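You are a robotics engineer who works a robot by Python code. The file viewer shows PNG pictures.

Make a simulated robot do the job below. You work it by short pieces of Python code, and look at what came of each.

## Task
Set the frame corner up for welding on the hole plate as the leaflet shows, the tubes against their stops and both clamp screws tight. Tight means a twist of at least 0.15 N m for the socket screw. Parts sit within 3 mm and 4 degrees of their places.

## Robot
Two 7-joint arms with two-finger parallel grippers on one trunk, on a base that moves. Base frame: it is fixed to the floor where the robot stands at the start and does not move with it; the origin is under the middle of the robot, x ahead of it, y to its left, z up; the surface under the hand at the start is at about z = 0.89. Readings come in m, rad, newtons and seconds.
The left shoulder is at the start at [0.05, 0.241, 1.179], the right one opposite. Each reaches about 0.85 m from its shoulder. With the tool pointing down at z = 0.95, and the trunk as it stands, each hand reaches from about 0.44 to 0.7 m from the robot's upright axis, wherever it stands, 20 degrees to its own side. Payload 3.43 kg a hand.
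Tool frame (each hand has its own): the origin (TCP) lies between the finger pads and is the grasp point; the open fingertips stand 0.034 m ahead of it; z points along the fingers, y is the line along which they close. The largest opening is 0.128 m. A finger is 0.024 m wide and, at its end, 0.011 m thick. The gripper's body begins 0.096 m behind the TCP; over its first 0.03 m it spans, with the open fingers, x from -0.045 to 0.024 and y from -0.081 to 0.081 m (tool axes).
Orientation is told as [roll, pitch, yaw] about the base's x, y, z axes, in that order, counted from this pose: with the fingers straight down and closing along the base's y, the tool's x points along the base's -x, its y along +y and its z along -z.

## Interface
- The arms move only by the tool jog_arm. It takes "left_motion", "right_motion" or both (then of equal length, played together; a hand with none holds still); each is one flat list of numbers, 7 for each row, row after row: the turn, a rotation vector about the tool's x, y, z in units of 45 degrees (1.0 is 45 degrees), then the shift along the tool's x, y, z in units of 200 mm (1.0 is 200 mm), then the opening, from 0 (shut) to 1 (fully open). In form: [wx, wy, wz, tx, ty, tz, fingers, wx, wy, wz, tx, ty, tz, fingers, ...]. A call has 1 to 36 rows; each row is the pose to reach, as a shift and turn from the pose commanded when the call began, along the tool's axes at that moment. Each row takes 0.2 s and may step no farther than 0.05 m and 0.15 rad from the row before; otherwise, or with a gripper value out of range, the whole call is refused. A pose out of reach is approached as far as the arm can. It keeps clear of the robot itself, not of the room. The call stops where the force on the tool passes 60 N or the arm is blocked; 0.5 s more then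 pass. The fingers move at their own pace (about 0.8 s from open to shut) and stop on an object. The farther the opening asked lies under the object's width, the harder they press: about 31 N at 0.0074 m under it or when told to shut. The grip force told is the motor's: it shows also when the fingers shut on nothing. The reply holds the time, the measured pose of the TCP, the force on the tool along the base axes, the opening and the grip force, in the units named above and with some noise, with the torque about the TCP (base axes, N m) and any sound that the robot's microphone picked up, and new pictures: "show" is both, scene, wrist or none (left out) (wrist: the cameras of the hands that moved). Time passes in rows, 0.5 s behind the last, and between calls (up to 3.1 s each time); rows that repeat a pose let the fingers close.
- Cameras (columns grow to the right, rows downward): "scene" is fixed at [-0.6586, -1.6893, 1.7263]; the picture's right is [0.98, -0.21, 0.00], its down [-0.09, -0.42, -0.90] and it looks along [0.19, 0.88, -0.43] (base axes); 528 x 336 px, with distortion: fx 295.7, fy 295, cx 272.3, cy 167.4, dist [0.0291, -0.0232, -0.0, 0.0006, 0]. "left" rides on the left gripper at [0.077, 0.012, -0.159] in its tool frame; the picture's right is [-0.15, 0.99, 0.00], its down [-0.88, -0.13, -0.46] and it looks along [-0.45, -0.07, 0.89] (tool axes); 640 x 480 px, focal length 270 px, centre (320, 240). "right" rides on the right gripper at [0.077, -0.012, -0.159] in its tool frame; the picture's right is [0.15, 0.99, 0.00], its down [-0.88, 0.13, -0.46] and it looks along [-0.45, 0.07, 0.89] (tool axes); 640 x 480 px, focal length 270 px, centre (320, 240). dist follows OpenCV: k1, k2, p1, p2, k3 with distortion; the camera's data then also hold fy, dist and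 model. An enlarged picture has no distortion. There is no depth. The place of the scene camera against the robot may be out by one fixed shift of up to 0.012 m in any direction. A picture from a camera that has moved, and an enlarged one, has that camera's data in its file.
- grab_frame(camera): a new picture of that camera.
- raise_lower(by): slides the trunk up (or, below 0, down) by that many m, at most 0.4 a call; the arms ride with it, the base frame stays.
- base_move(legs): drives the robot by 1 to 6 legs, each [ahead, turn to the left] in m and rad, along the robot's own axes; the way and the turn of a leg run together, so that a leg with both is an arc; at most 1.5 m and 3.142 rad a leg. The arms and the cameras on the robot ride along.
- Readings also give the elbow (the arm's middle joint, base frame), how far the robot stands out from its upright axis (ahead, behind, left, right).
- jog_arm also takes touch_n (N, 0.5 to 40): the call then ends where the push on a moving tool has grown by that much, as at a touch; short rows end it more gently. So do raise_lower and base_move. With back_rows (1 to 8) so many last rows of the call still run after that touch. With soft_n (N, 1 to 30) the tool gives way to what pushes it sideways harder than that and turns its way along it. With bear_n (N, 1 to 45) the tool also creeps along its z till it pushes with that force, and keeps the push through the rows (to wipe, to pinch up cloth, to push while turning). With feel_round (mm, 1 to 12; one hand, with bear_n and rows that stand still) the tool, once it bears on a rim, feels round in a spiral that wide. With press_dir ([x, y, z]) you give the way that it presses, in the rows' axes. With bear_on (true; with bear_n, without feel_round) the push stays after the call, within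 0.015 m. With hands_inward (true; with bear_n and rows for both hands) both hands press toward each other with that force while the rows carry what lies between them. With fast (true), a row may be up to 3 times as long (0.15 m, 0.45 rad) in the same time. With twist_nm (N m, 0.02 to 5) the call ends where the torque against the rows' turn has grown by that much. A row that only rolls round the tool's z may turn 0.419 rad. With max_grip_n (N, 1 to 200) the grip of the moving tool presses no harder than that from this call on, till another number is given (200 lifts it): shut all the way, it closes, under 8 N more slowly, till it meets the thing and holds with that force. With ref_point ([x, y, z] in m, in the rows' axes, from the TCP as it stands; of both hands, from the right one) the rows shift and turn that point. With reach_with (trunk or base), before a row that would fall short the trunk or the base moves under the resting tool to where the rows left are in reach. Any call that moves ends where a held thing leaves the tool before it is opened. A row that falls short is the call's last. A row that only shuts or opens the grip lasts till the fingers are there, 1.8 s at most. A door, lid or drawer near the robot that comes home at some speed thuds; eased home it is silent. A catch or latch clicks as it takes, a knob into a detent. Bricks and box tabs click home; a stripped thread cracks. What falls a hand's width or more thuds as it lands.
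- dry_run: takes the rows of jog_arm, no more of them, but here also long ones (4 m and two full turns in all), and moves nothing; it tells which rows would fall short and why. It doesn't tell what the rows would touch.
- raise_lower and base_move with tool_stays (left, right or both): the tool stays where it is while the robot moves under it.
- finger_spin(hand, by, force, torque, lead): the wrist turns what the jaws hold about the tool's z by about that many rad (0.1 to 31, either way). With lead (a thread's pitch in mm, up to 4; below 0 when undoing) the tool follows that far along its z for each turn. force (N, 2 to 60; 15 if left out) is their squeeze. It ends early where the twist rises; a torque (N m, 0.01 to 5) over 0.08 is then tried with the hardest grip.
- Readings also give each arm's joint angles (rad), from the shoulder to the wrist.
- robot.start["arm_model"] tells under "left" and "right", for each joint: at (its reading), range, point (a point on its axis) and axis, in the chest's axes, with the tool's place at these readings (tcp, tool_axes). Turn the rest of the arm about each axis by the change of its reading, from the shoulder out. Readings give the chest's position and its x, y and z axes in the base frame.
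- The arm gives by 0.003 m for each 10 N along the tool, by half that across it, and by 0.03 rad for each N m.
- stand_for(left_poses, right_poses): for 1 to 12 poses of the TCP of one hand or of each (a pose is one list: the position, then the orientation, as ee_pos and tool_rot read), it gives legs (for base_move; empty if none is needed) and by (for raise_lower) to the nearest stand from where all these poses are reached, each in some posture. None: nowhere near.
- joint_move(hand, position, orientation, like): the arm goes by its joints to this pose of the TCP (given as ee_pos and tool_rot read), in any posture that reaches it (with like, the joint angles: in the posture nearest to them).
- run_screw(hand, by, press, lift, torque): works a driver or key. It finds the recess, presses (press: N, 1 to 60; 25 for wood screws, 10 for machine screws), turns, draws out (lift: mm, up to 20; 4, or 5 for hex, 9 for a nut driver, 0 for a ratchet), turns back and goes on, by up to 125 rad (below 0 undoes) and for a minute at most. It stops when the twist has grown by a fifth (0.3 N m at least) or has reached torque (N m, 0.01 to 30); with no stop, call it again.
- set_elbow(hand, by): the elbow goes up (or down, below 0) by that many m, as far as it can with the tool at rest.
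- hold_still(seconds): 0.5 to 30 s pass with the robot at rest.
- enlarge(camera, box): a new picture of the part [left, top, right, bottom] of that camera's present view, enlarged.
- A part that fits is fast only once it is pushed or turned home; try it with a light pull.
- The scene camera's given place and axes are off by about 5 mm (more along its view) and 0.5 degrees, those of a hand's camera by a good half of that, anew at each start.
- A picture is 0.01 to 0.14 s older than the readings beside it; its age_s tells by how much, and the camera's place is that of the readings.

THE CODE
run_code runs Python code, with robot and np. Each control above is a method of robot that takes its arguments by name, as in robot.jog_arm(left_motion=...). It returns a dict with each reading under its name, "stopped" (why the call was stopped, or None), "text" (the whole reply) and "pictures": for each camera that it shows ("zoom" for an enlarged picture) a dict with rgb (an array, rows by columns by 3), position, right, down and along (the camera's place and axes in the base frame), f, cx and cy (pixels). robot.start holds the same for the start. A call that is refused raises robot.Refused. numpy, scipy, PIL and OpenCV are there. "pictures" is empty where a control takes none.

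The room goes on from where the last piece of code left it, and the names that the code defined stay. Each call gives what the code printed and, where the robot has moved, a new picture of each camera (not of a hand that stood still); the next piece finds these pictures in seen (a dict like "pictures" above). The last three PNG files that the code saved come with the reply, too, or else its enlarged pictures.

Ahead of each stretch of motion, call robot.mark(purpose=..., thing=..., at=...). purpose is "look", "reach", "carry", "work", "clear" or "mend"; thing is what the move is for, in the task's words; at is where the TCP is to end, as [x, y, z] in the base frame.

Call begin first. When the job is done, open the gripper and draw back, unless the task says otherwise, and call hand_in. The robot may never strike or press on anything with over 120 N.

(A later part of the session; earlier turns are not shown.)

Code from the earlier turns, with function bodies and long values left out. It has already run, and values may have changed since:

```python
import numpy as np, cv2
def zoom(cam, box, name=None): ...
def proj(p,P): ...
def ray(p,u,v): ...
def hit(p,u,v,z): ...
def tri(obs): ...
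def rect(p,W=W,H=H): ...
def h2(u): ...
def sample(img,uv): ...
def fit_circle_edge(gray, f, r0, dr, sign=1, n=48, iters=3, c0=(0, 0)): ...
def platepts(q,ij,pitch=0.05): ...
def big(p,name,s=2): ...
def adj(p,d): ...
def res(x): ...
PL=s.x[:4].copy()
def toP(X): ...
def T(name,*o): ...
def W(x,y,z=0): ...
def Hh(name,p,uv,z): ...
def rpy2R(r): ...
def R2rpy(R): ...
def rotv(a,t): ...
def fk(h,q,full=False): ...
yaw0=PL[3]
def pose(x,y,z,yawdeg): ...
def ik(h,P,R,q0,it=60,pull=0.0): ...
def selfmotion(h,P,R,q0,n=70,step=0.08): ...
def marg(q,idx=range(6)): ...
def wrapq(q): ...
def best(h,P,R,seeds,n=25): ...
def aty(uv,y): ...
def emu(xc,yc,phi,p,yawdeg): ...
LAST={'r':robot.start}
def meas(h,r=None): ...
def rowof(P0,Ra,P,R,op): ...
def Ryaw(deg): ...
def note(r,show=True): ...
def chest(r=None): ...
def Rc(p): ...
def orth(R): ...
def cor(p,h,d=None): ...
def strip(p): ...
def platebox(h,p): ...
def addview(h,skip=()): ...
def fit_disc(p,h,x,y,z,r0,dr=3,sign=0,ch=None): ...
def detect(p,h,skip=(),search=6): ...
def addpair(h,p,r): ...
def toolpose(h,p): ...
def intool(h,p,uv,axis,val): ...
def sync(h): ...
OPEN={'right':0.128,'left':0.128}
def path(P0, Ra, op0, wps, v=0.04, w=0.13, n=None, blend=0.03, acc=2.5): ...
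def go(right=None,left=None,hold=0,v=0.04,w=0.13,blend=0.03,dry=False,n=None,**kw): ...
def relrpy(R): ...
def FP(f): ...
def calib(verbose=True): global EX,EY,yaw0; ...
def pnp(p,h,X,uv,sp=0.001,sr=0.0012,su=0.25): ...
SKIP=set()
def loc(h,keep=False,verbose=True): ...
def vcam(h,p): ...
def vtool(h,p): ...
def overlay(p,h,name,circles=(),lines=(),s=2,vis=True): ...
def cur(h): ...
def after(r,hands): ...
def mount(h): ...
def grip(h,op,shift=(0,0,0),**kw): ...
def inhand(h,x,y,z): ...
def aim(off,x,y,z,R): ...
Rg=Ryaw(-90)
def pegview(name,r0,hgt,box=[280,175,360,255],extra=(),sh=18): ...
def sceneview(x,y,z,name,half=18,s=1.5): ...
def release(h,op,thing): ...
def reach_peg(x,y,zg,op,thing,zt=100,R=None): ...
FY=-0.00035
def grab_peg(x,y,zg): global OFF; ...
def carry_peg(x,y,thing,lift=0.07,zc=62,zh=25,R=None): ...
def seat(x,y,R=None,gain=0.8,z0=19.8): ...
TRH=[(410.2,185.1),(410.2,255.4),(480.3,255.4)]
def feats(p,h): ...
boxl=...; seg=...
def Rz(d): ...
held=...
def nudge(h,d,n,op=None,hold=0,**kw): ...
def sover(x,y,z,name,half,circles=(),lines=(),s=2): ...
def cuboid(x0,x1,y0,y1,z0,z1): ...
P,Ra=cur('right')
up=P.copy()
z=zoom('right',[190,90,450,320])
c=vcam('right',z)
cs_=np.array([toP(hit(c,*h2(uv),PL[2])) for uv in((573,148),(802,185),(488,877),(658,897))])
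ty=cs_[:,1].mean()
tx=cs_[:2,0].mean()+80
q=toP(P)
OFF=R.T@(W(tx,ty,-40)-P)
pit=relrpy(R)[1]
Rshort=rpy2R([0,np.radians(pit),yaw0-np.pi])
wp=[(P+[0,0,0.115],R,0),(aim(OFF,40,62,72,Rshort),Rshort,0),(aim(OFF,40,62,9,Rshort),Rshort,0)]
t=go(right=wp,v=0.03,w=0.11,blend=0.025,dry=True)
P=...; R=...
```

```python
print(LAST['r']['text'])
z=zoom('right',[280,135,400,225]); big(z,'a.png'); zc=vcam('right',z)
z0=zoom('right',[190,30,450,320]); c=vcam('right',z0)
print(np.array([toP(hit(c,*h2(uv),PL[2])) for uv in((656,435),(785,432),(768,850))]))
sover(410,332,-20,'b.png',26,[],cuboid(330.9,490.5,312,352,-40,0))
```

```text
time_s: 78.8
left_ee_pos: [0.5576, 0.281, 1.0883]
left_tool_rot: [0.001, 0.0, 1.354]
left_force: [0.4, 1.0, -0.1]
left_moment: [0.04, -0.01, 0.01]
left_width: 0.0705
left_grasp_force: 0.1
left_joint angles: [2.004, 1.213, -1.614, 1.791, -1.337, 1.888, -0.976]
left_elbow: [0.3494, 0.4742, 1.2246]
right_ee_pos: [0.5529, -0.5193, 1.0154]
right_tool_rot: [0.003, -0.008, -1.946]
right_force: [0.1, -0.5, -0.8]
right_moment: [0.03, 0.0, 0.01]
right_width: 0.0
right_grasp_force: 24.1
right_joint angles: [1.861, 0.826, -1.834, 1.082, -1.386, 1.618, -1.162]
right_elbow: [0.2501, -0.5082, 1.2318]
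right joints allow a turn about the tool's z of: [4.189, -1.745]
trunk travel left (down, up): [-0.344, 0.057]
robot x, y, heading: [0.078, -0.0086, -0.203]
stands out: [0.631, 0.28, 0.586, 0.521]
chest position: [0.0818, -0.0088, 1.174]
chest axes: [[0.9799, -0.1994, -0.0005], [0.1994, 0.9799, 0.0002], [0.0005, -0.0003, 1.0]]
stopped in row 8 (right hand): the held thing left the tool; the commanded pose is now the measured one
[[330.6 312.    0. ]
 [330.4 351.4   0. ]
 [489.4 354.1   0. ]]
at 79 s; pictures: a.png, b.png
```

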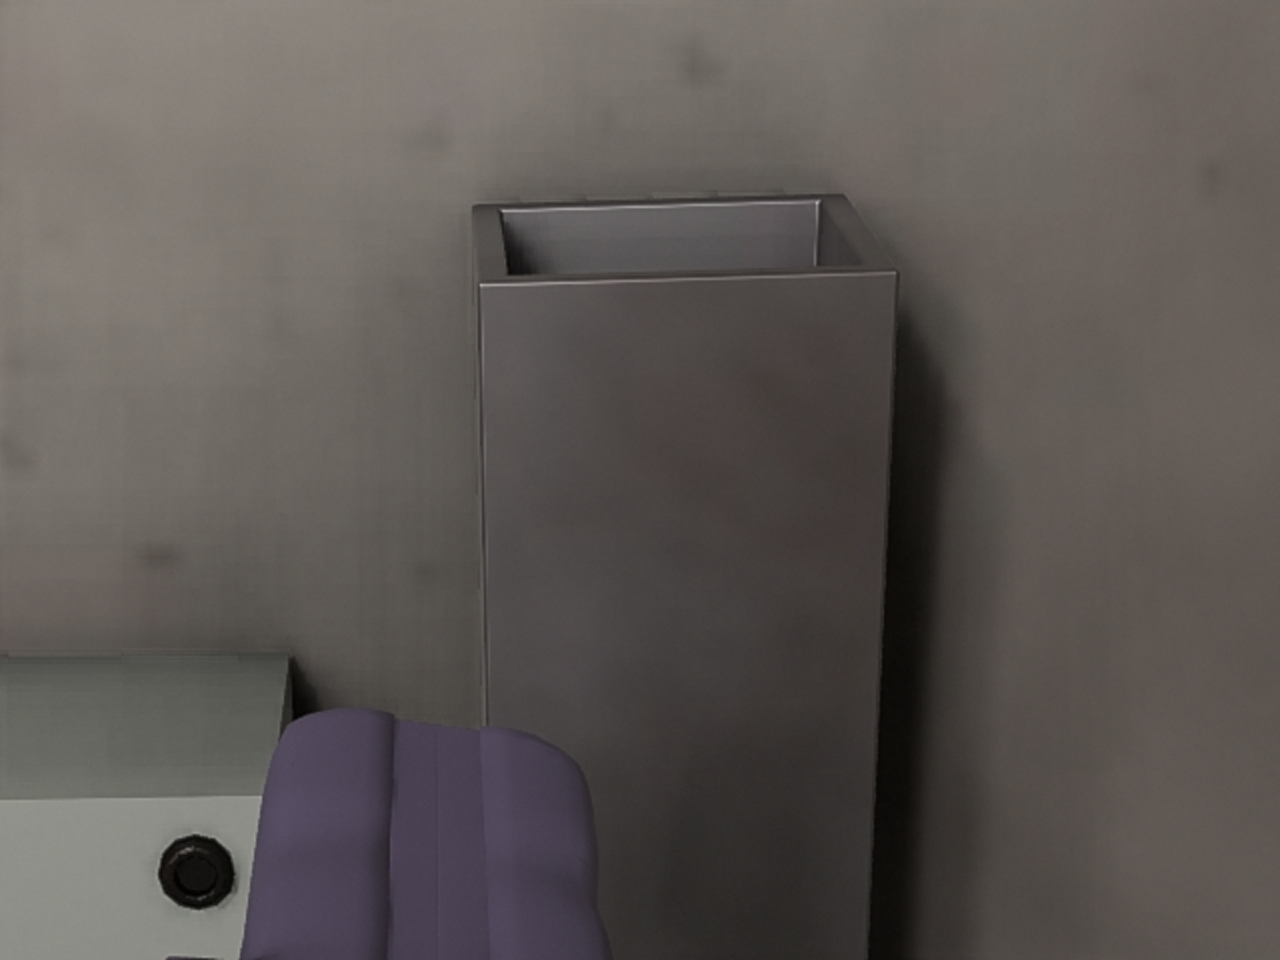

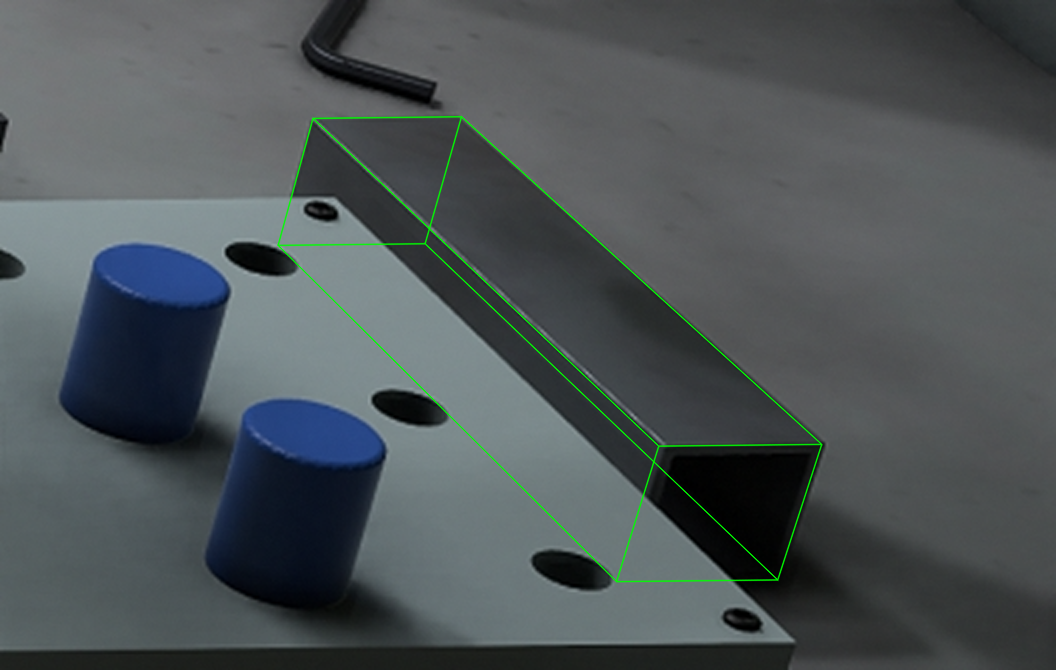

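```python
tx,ty=410.5,332.1
robot.mark(purpose='mend',thing='short tube',at=list(W(tx-14,ty,-1)))
OPEN['right']=0.05
go(right=[(W(tx-14,ty,70),Rg,.05),(W(tx-14,ty,-1),Rg,.05)],v=0.022,blend=0.02,touch_n=None) if False else go(right=[(W(tx-14,ty,70),Rg,.05),(W(tx-14,ty,-1),Rg,.05)],v=0.022,blend=0.02)
z=zoom('right',[190,60,450,320]); overlay(z,'right','a.png',lines=[seg(boxl(tx-80,tx+80,ty-20,ty+20,0))])
```

```text
t=81.1 stopped: None []
  right ee [394.8 333.   -1.4] F [0.3 0.2 0.7] M [ 0.014 -0.017  0.   ] w 50.4 g 0.0 q [ 1.59  0.73 -1.82  0.76 -1.39  1.42 -1.55]
  loc right 3 feat, maxres 0.05 P [396.5 332.4  -0.7] rpy [-2.400e-01  1.000e-02 -9.005e+01] dv [-0.   1.   0.4 -0.2  0.1 -0.4]
at 81 s; pictures: scene, right, a.png
```

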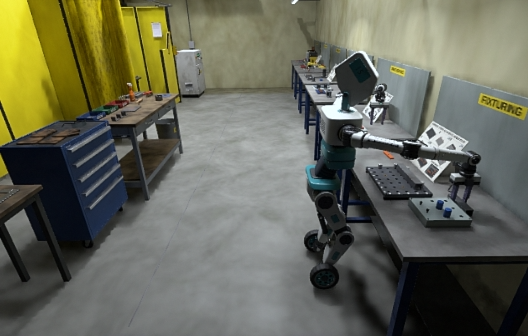

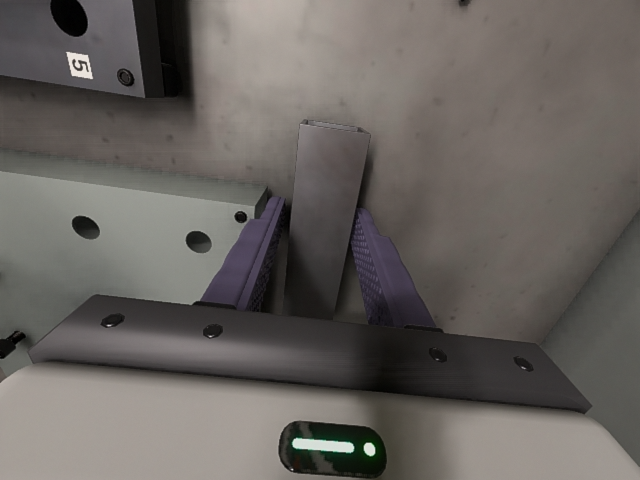

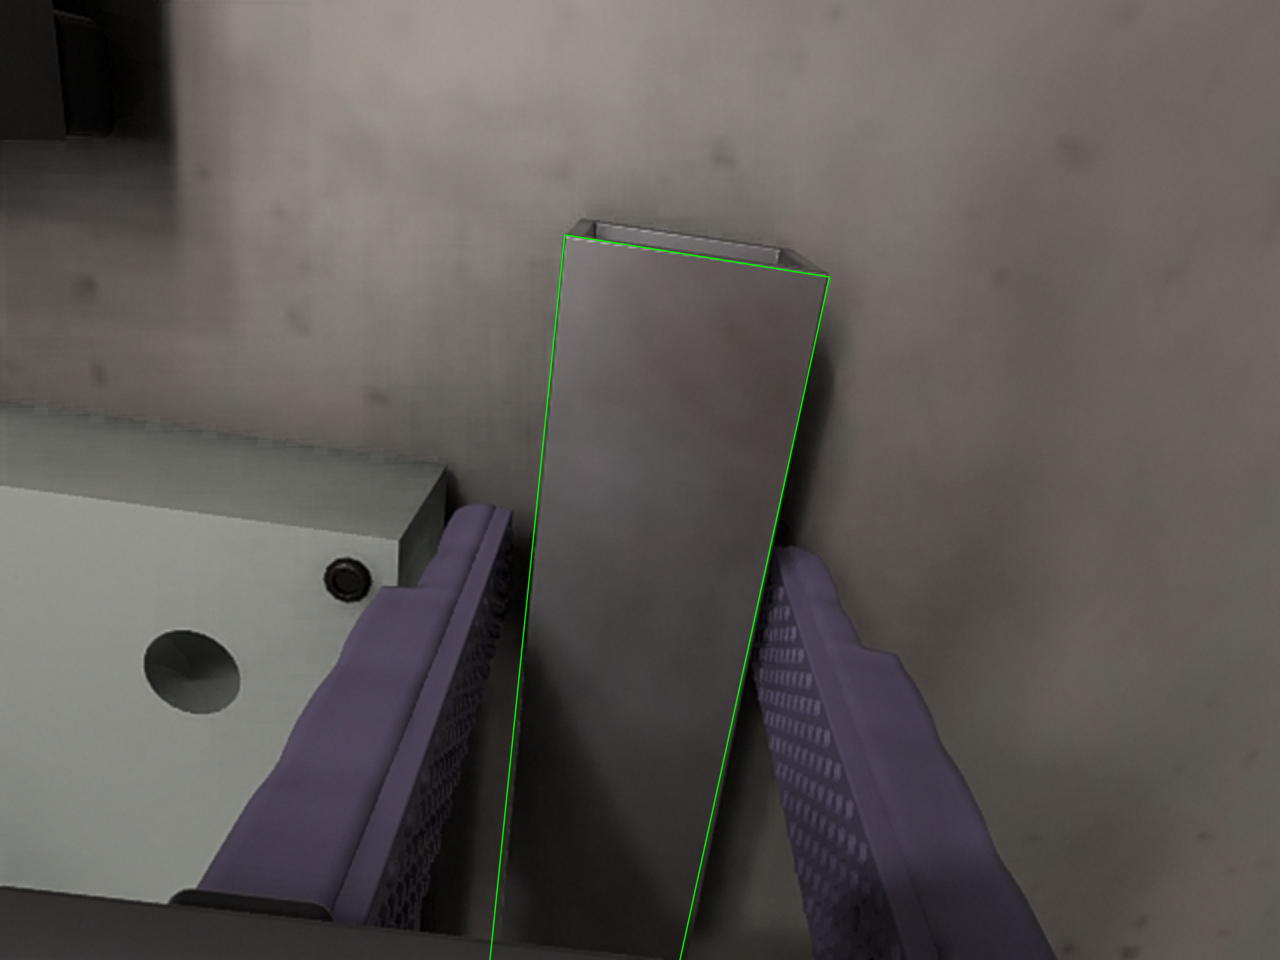

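```python
grip('right',0)
P,R=cur('right'); OFF=R.T@(W(tx,ty,-40)-P); OFF[1]=FY; print(OFF*1000,relrpy(R)); pit=relrpy(R)[1]
r=nudge('right',(0,0,15),5,hold=2)
overlay(zoom('right',[190,60,450,320]),'right','a.png',lines=[seg(held(80,20,40))])
P,R=cur('right'); b=toP(P+R@OFF); print(b)
sover(410,332,-10,'b.png',26,[],[held(80,20,40),held(80,20,0)])
```

```text
t=82.4 stopped: None []
  right ee [394.6 333.1  -1.5] F [ 0.2  0.2 -0.2] M [0.027 0.016 0.01 ] w 39.7 g 30.9 q [ 1.59  0.73 -1.82  0.76 -1.39  1.42 -1.55]
  loc right 3 feat, maxres 0.07 P [396.4 332.5  -1. ] rpy [ -0.09  -0.1  -89.77] dv [ 0.2 -0.1 -0.   0.1 -0.  -0.5]
[-14.03309092  -0.35        39.03557264] [ -0.09  -0.1  -89.77]
t=83.9 stopped: None []
  right ee [396.5 330.7  15.6] F [-0.6  0.2 -5.5] M [0.021 0.045 0.01 ] w 39.7 g 31.2 q [ 1.62  0.75 -1.82  0.78 -1.39  1.45 -1.55]
  loc right 3 feat, maxres 0.04 P [397.2 331.1  14.5] rpy [ -0.27   0.2  -89.85] dv [ 1.2  1.4  0.7 -0.3  0.3  0. ]
[411.1 330.6 -24.6]
at 84 s; pictures: scene, right, a.png, b.png
```

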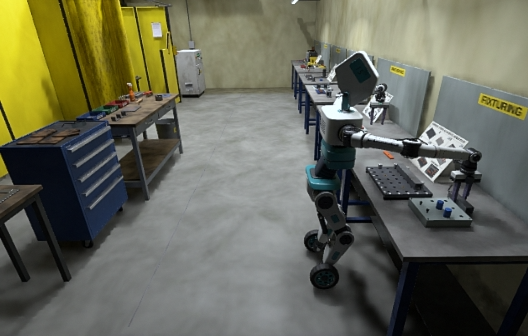

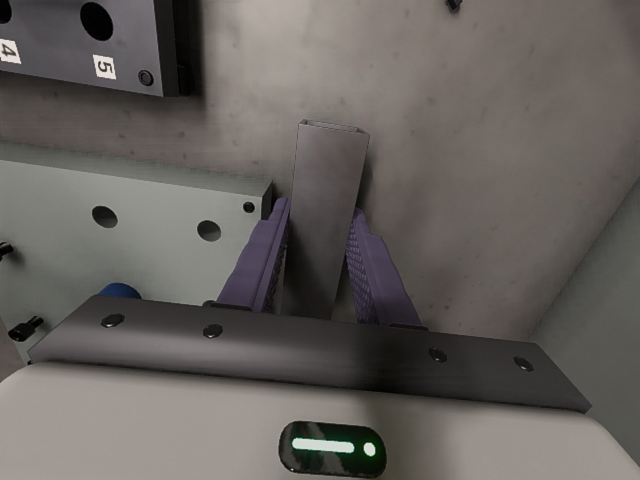

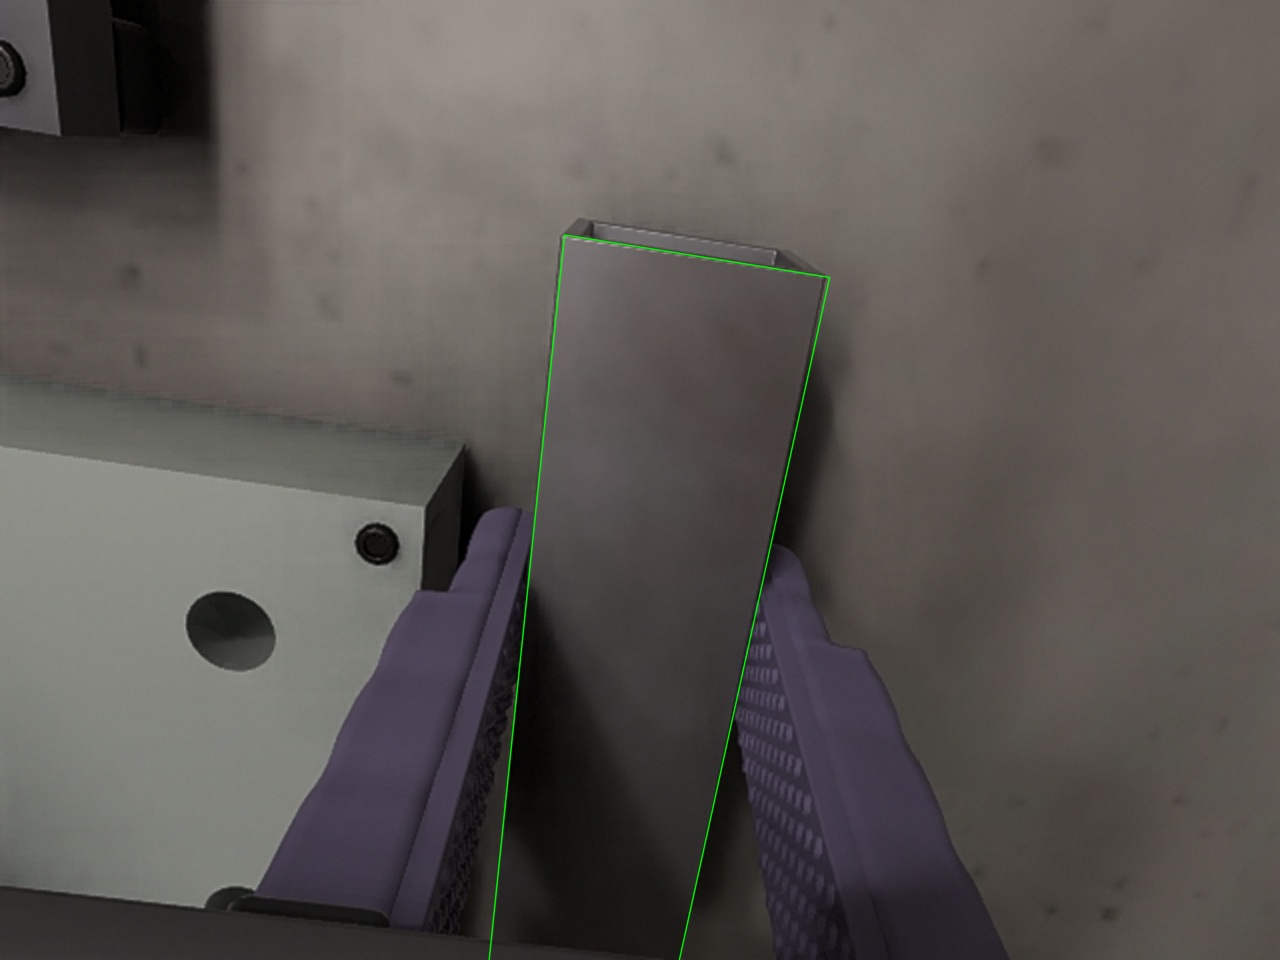

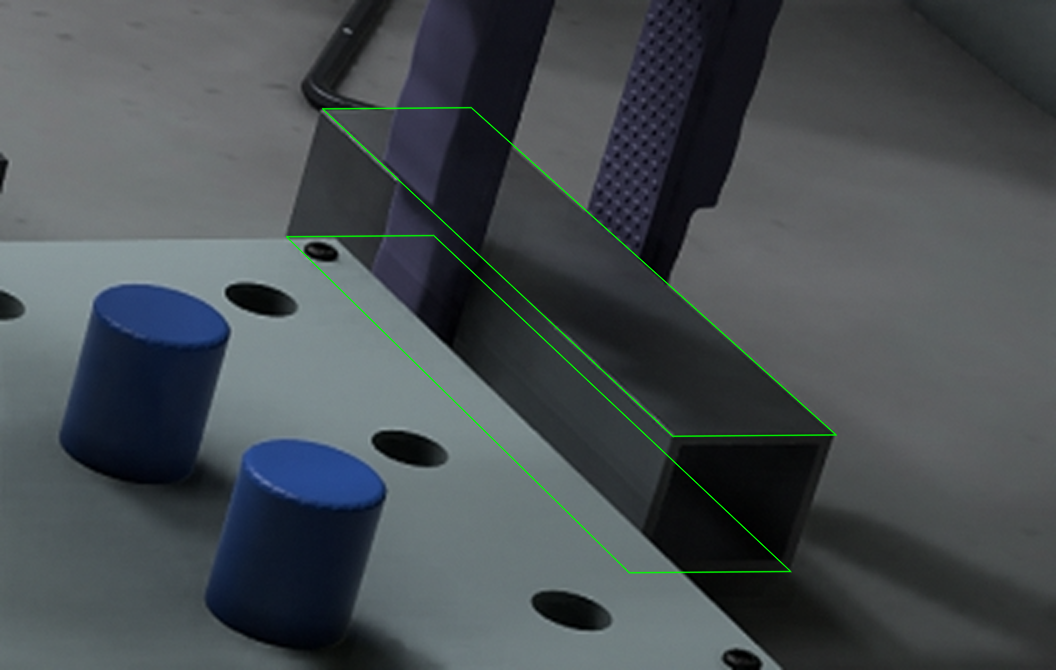

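```python
P,R=cur('right'); Rshort=rpy2R([0,np.radians(pit),yaw0-np.pi])
robot.mark(purpose='carry',thing='short tube',at=list(aim(OFF,32.3,68,0,Rshort)))
wp=[(P+[0,0,0.093],R,0),(aim(OFF,38,64,68,Rshort),Rshort,0),(aim(OFF,38,64,47,Rshort),Rshort,0)]
t=go(right=wp,v=0.026,w=0.1,blend=0.025,dry=True); print(t)
if t.startswith('every'):
    KEEP=True; go(right=wp,v=0.026,w=0.1,blend=0.025); KEEP=False
    P,R=cur('right'); print('tube',toP(P+R@OFF)); print(np.array(held(80,20,0)))
    overlay(zoom('right',[190,30,450,320]),'right','a.png',lines=[seg(held(80,20,40)),seg(boxl(12.3,282.3,148,188,40))],circles=[(0,150,31,12.5),(0,50,31,12.5),(50,200,31,12.5)])
    sover(30,80,40,'b.png',30,[],[held(80,20,40),held(80,20,0)])
```

```text
every row is in reach
t=89.1 stopped: None []
  right ee [35.  79.  85.3] F [-0.8  0.2 -5.5] M [0.098 0.021 0.01 ] w 39.7 g 31.2 q [ 1.99  0.52 -1.85  2.13 -1.3   1.34  1.53]
  loc right 11 feat, maxres 0.08 P [36.7 77.3 84.4] rpy [ 3.1000e-01 -8.0000e-02  1.7979e+02] dv [ 0.8  1.2  0.4 -0.7  0.3  0.1]
tube [36.5 63.2 45.4]
[[ 56.8 143.1  45.4]
 [ 16.8 143.3  45.1]
 [ 16.2 -16.7  45.4]
 [ 56.2 -16.9  45.6]
 [ 56.8 143.1  45.4]]
at 89 s; pictures: scene, right, a.png, b.png
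```

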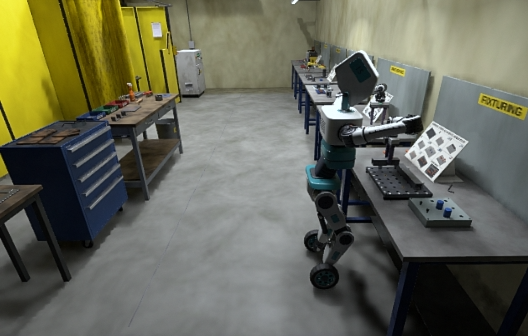

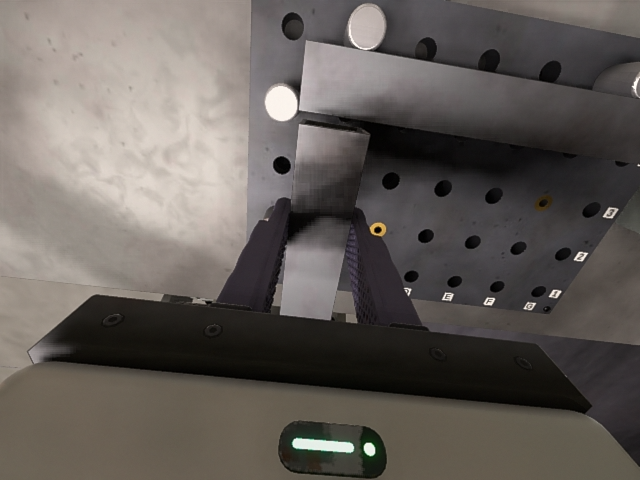

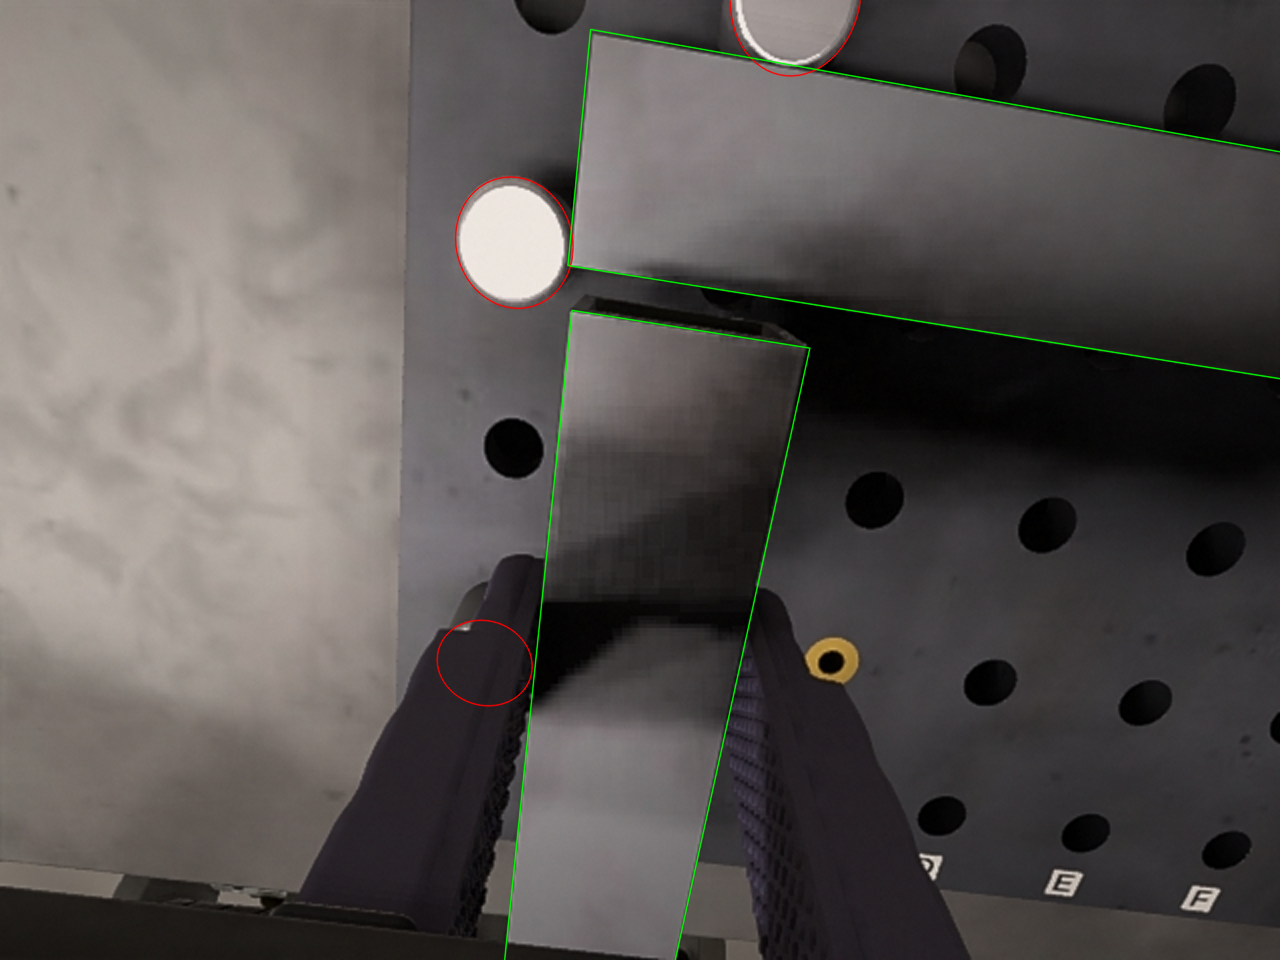

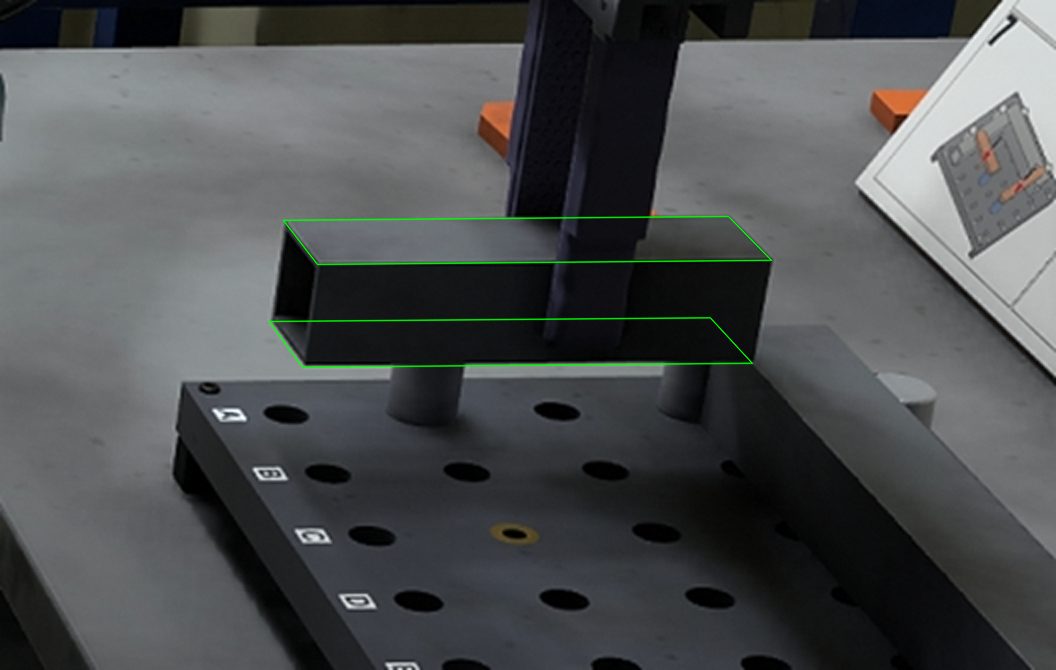

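```python
go(right=[(aim(OFF,35.3,65.2,36,Rshort),Rshort,0),(aim(OFF,35,65.3,2,Rshort),Rshort,0),(aim(OFF,31.3,68.8,1.0,Rshort),Rshort,0)],v=0.005,blend=0.002,touch_n=7)
P,R=cur('right'); print('tube',toP(P+R@OFF)); print(np.array(held(80,20,0)))
overlay(zoom('right',[250,40,410,200]),'right','a.png',lines=[seg(held(80,20,40)),seg(boxl(12.3,282.3,148,188,40))],circles=[(0,150,31,12.5),(0,50,31,12.5),(50,200,31,12.5)])
```

```text
t=91.9 stopped: None []
  right ee [31.7 83.5 40.2] F [ 3.2 -2.8 -4.8] M [ 0.025 -0.117 -0.05 ] w 39.7 g 30.7 q [ 1.9   0.49 -1.92  2.12 -1.41  1.27  1.56]
  loc right 6 feat, maxres 0.08 P [32.6 81.5 39.3] rpy [ 1.5000e-01 -5.0000e-02  1.7974e+02] dv [ 0.1  0.6  1.  -0.3 -0.1  1. ]
tube [32.3 67.4  0.3]
[[ 52.7 147.3   0.3]
 [ 12.7 147.5   0.2]
 [ 12.  -12.5   0.3]
 [ 52.  -12.7   0.4]
 [ 52.7 147.3   0.3]]
at 92 s; pictures: scene, right, a.png
```

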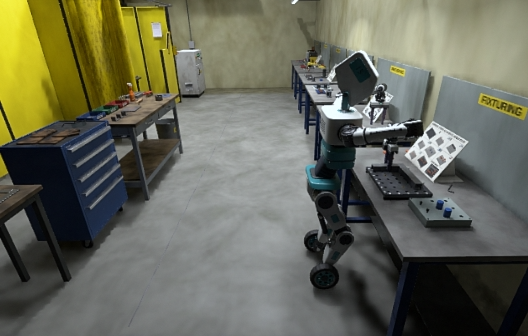

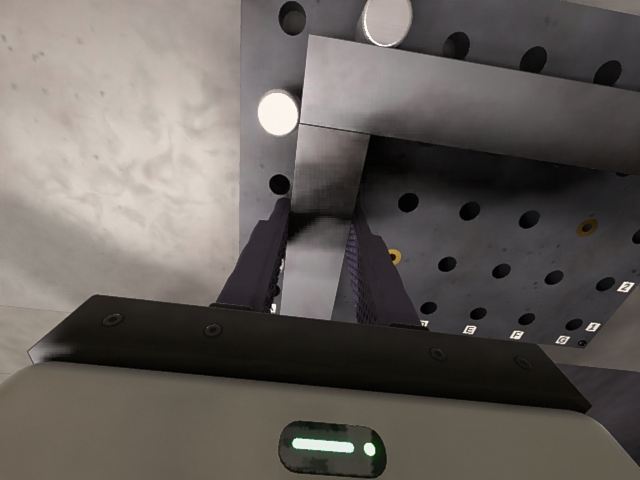

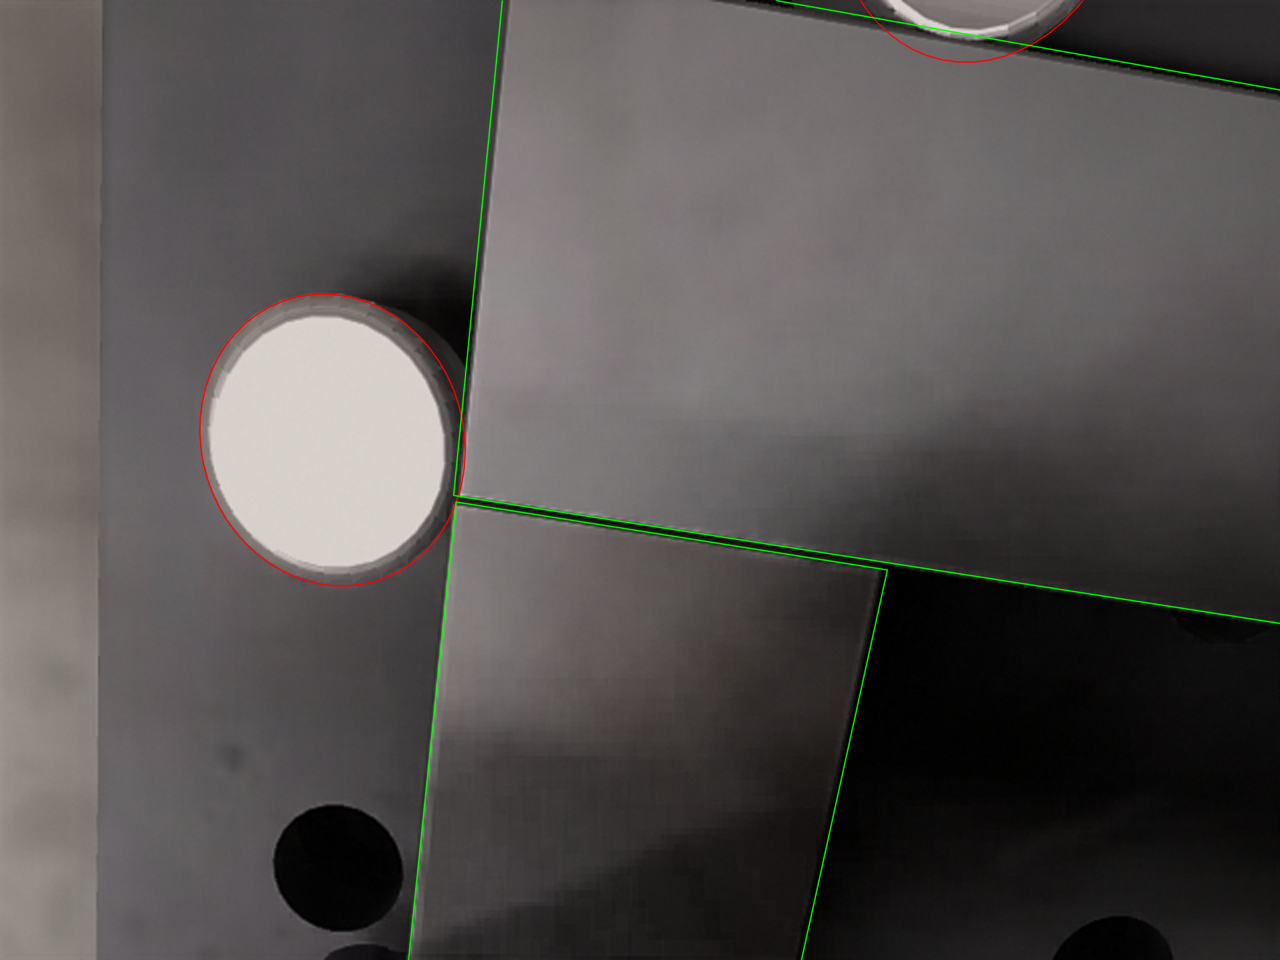

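```python
r=nudge('right',(-0.3,0.4,-3),3,touch_n=8)
release('right',0.052,'short tube')
for j in range(4): SKIP.add((1,j))
z=zoom('right',[270,95,390,155]); big(z,'a.png'); zc=vcam('right',z)
overlay(zoom('right',[190,20,450,320]),'right','b.png',lines=[seg(boxl(12.5,52.5,-12.5,147.5,40)),seg(boxl(12.5,282.5,147.5,187.5,40))],circles=[(0,150,31,12.5),(0,50,31,12.5),(50,200,31,12.5)])
```

```text
t=92.8 stopped: None []
  right ee [31.9 84.6 39.4] F [ 4.8 -4.1  0.6] M [ 0.088 -0.124  0.02 ] w 39.7 g 31.0 q [ 1.89  0.49 -1.92  2.11 -1.42  1.27  1.56]
  loc right 8 feat, maxres 0.20 P [32.5 81.6 38.8] rpy [ 2.5000e-01 -2.0000e-02  1.7979e+02] dv [ 0.6  2.   0.8 -1.5  0.9 -0.7]
t=94.1 stopped: None []
  right ee [31.2 83.5 40.2] F [ 0.2 -0.9  0.7] M [0.02  0.004 0.02 ] w 51.6 g 0.1 q [ 1.9   0.49 -1.92  2.11 -1.42  1.27  1.57]
  loc right 8 feat, maxres 0.10 P [32.1 82.1 39.1] rpy [2.7000e-01 8.0000e-02 1.7982e+02] dv [ 0.4  2.2  0.9 -0.9  1.5 -0.9]
at 94 s; pictures: scene, right, a.png, b.png
```

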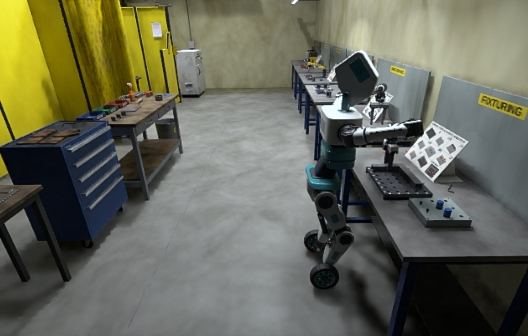

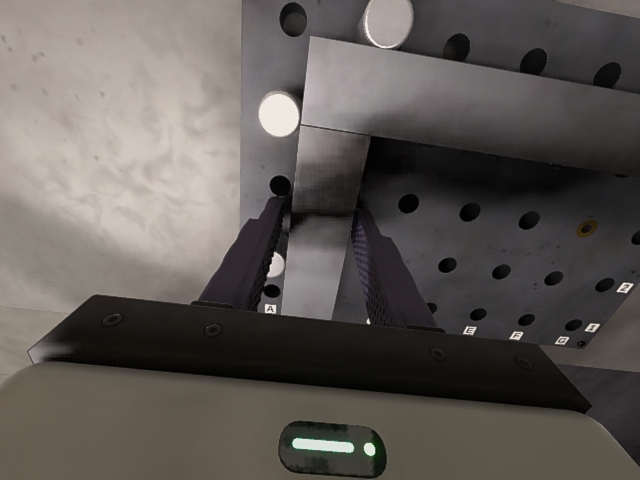

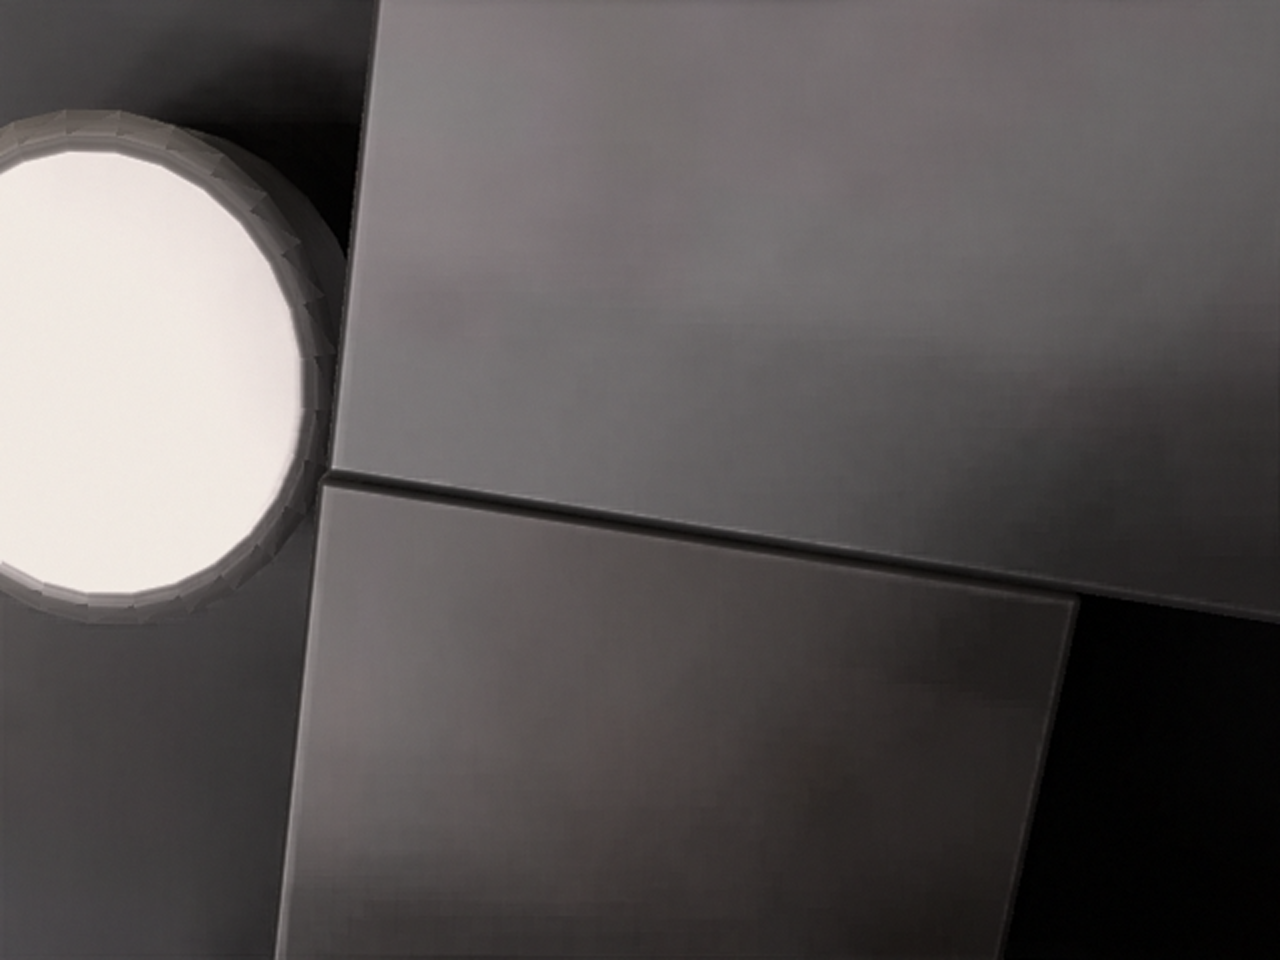

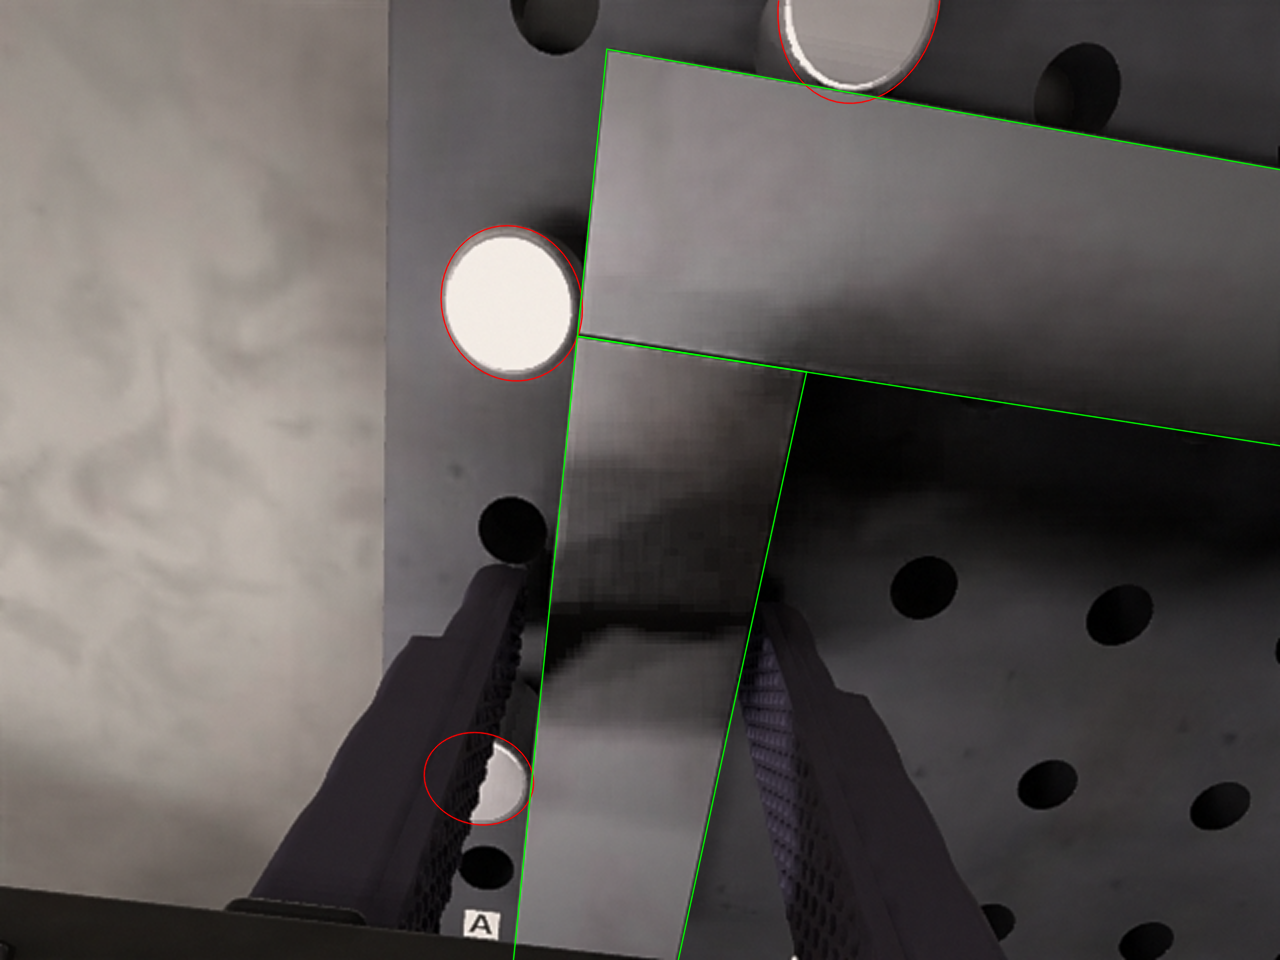

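```python
Rh=Ryaw(-180)
reach_peg(480.3,185.0,51,0.052,'heel',R=Rh)
HEELC=[(x,185.1,z,15) for x in(480.3,550.4) for z in(5,44)]
overlay(zoom('right',[260,160,380,280]),'right','a.png',circles=HEELC)
```

```text
t=97.9 stopped: None []
  right ee [475.4 191.8  44.9] F [ 0.6  0.2 -0.3] M [ 0.01   0.002 -0.01 ] w 51.6 g 0.2 q [ 1.88  1.3  -1.97  1.4  -1.47  1.49  0.08]
  loc right 8 feat, maxres 0.25 P [477.1 189.   44. ] rpy [  -0.22   -0.31 -179.52] dv [-1.   0.6  1.2 -0.9  1.1 -0.5]
at 98 s; pictures: scene, right, a.png
```

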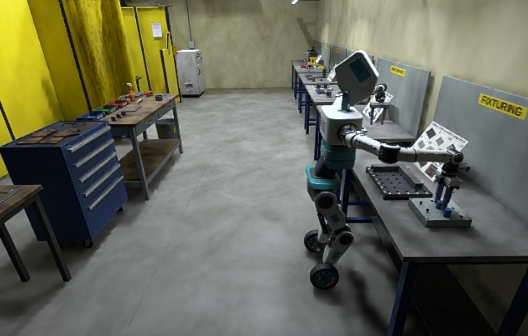

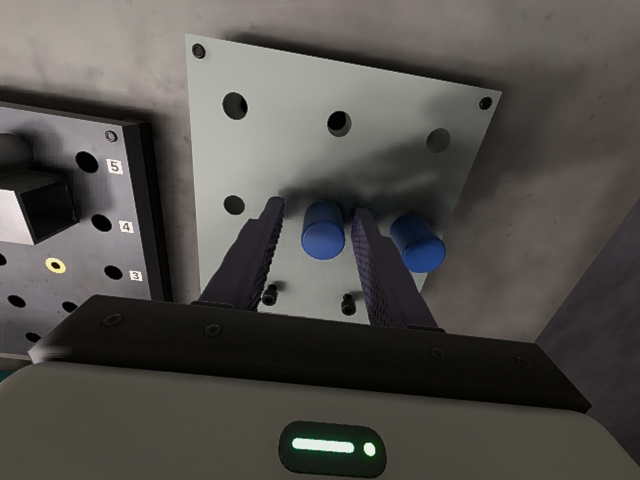

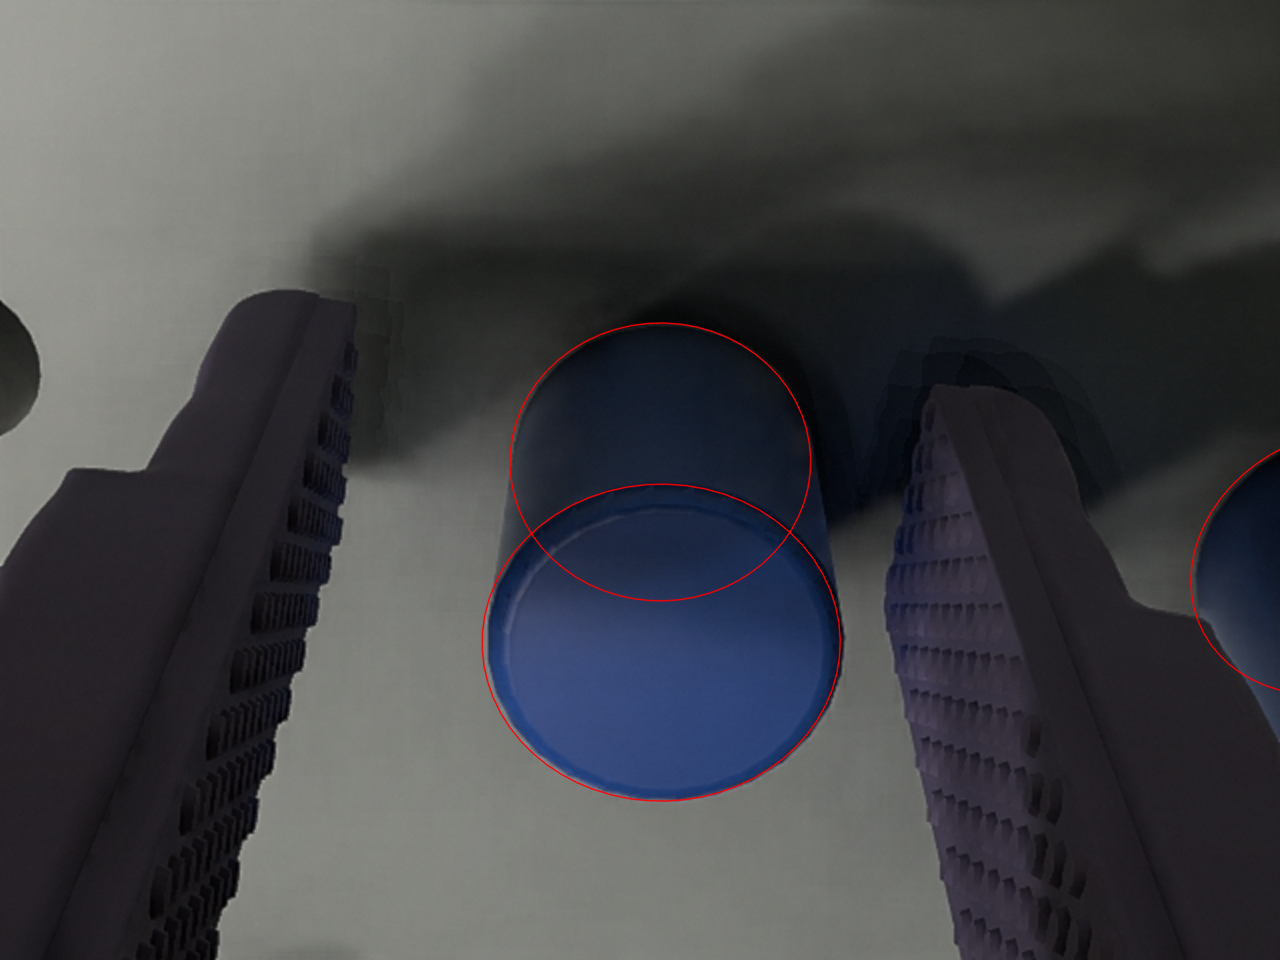

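```python
grab_peg(480.35,185.1,46)
HH=39
KEEP=True; carry_peg(150,50,'heel',lift=0.075,zc=68,zh=26,R=Rh); KEEP=False; TRH.append((480.3,185.1))
pegview('a.png',15,39,box=[270,170,370,270],extra=[(150,50,0,8)])
p=sceneview(150,50,25,'b.png')
```

```text
t=99.1 stopped: None []
  right ee [479.7 186.4  45.6] F [-0.1  0.6  0.3] M [0.043 0.04  0.03 ] w 29.3 g 30.8 q [ 1.88  1.31 -1.96  1.4  -1.47  1.5   0.07]
  loc right 8 feat, maxres 0.27 P [481.4 185.2  45.8] rpy [-3.6000e-01 -1.7000e-01 -1.7966e+02] dv [ 0.8  0.5 -0.1 -1.5 -0.   0.5]
peg base in tool [ 4.000e-02 -3.500e-01  4.079e+01]
t=102.7 stopped: None []
  right ee [150.4  50.2  68.5] F [-0.3 -0.1 -2.7] M [-0.006 -0.022  0.01 ] w 29.3 g 30.9 q [ 2.01  0.97 -1.94  2.38 -1.4   1.4   1.36]
  loc right 9 feat, maxres 0.09 P [151.   48.   67.6] rpy [-1.6000e-01 -6.0000e-02  1.7968e+02] dv [ 0.6  1.5  0.7 -0.8  0.1  1. ]
peg base [150.6  48.   26.8] top [150.7  48.   65.8] tip [150.5  47.9   8.8]
at 103 s; pictures: scene, right, a.png, b.png
```

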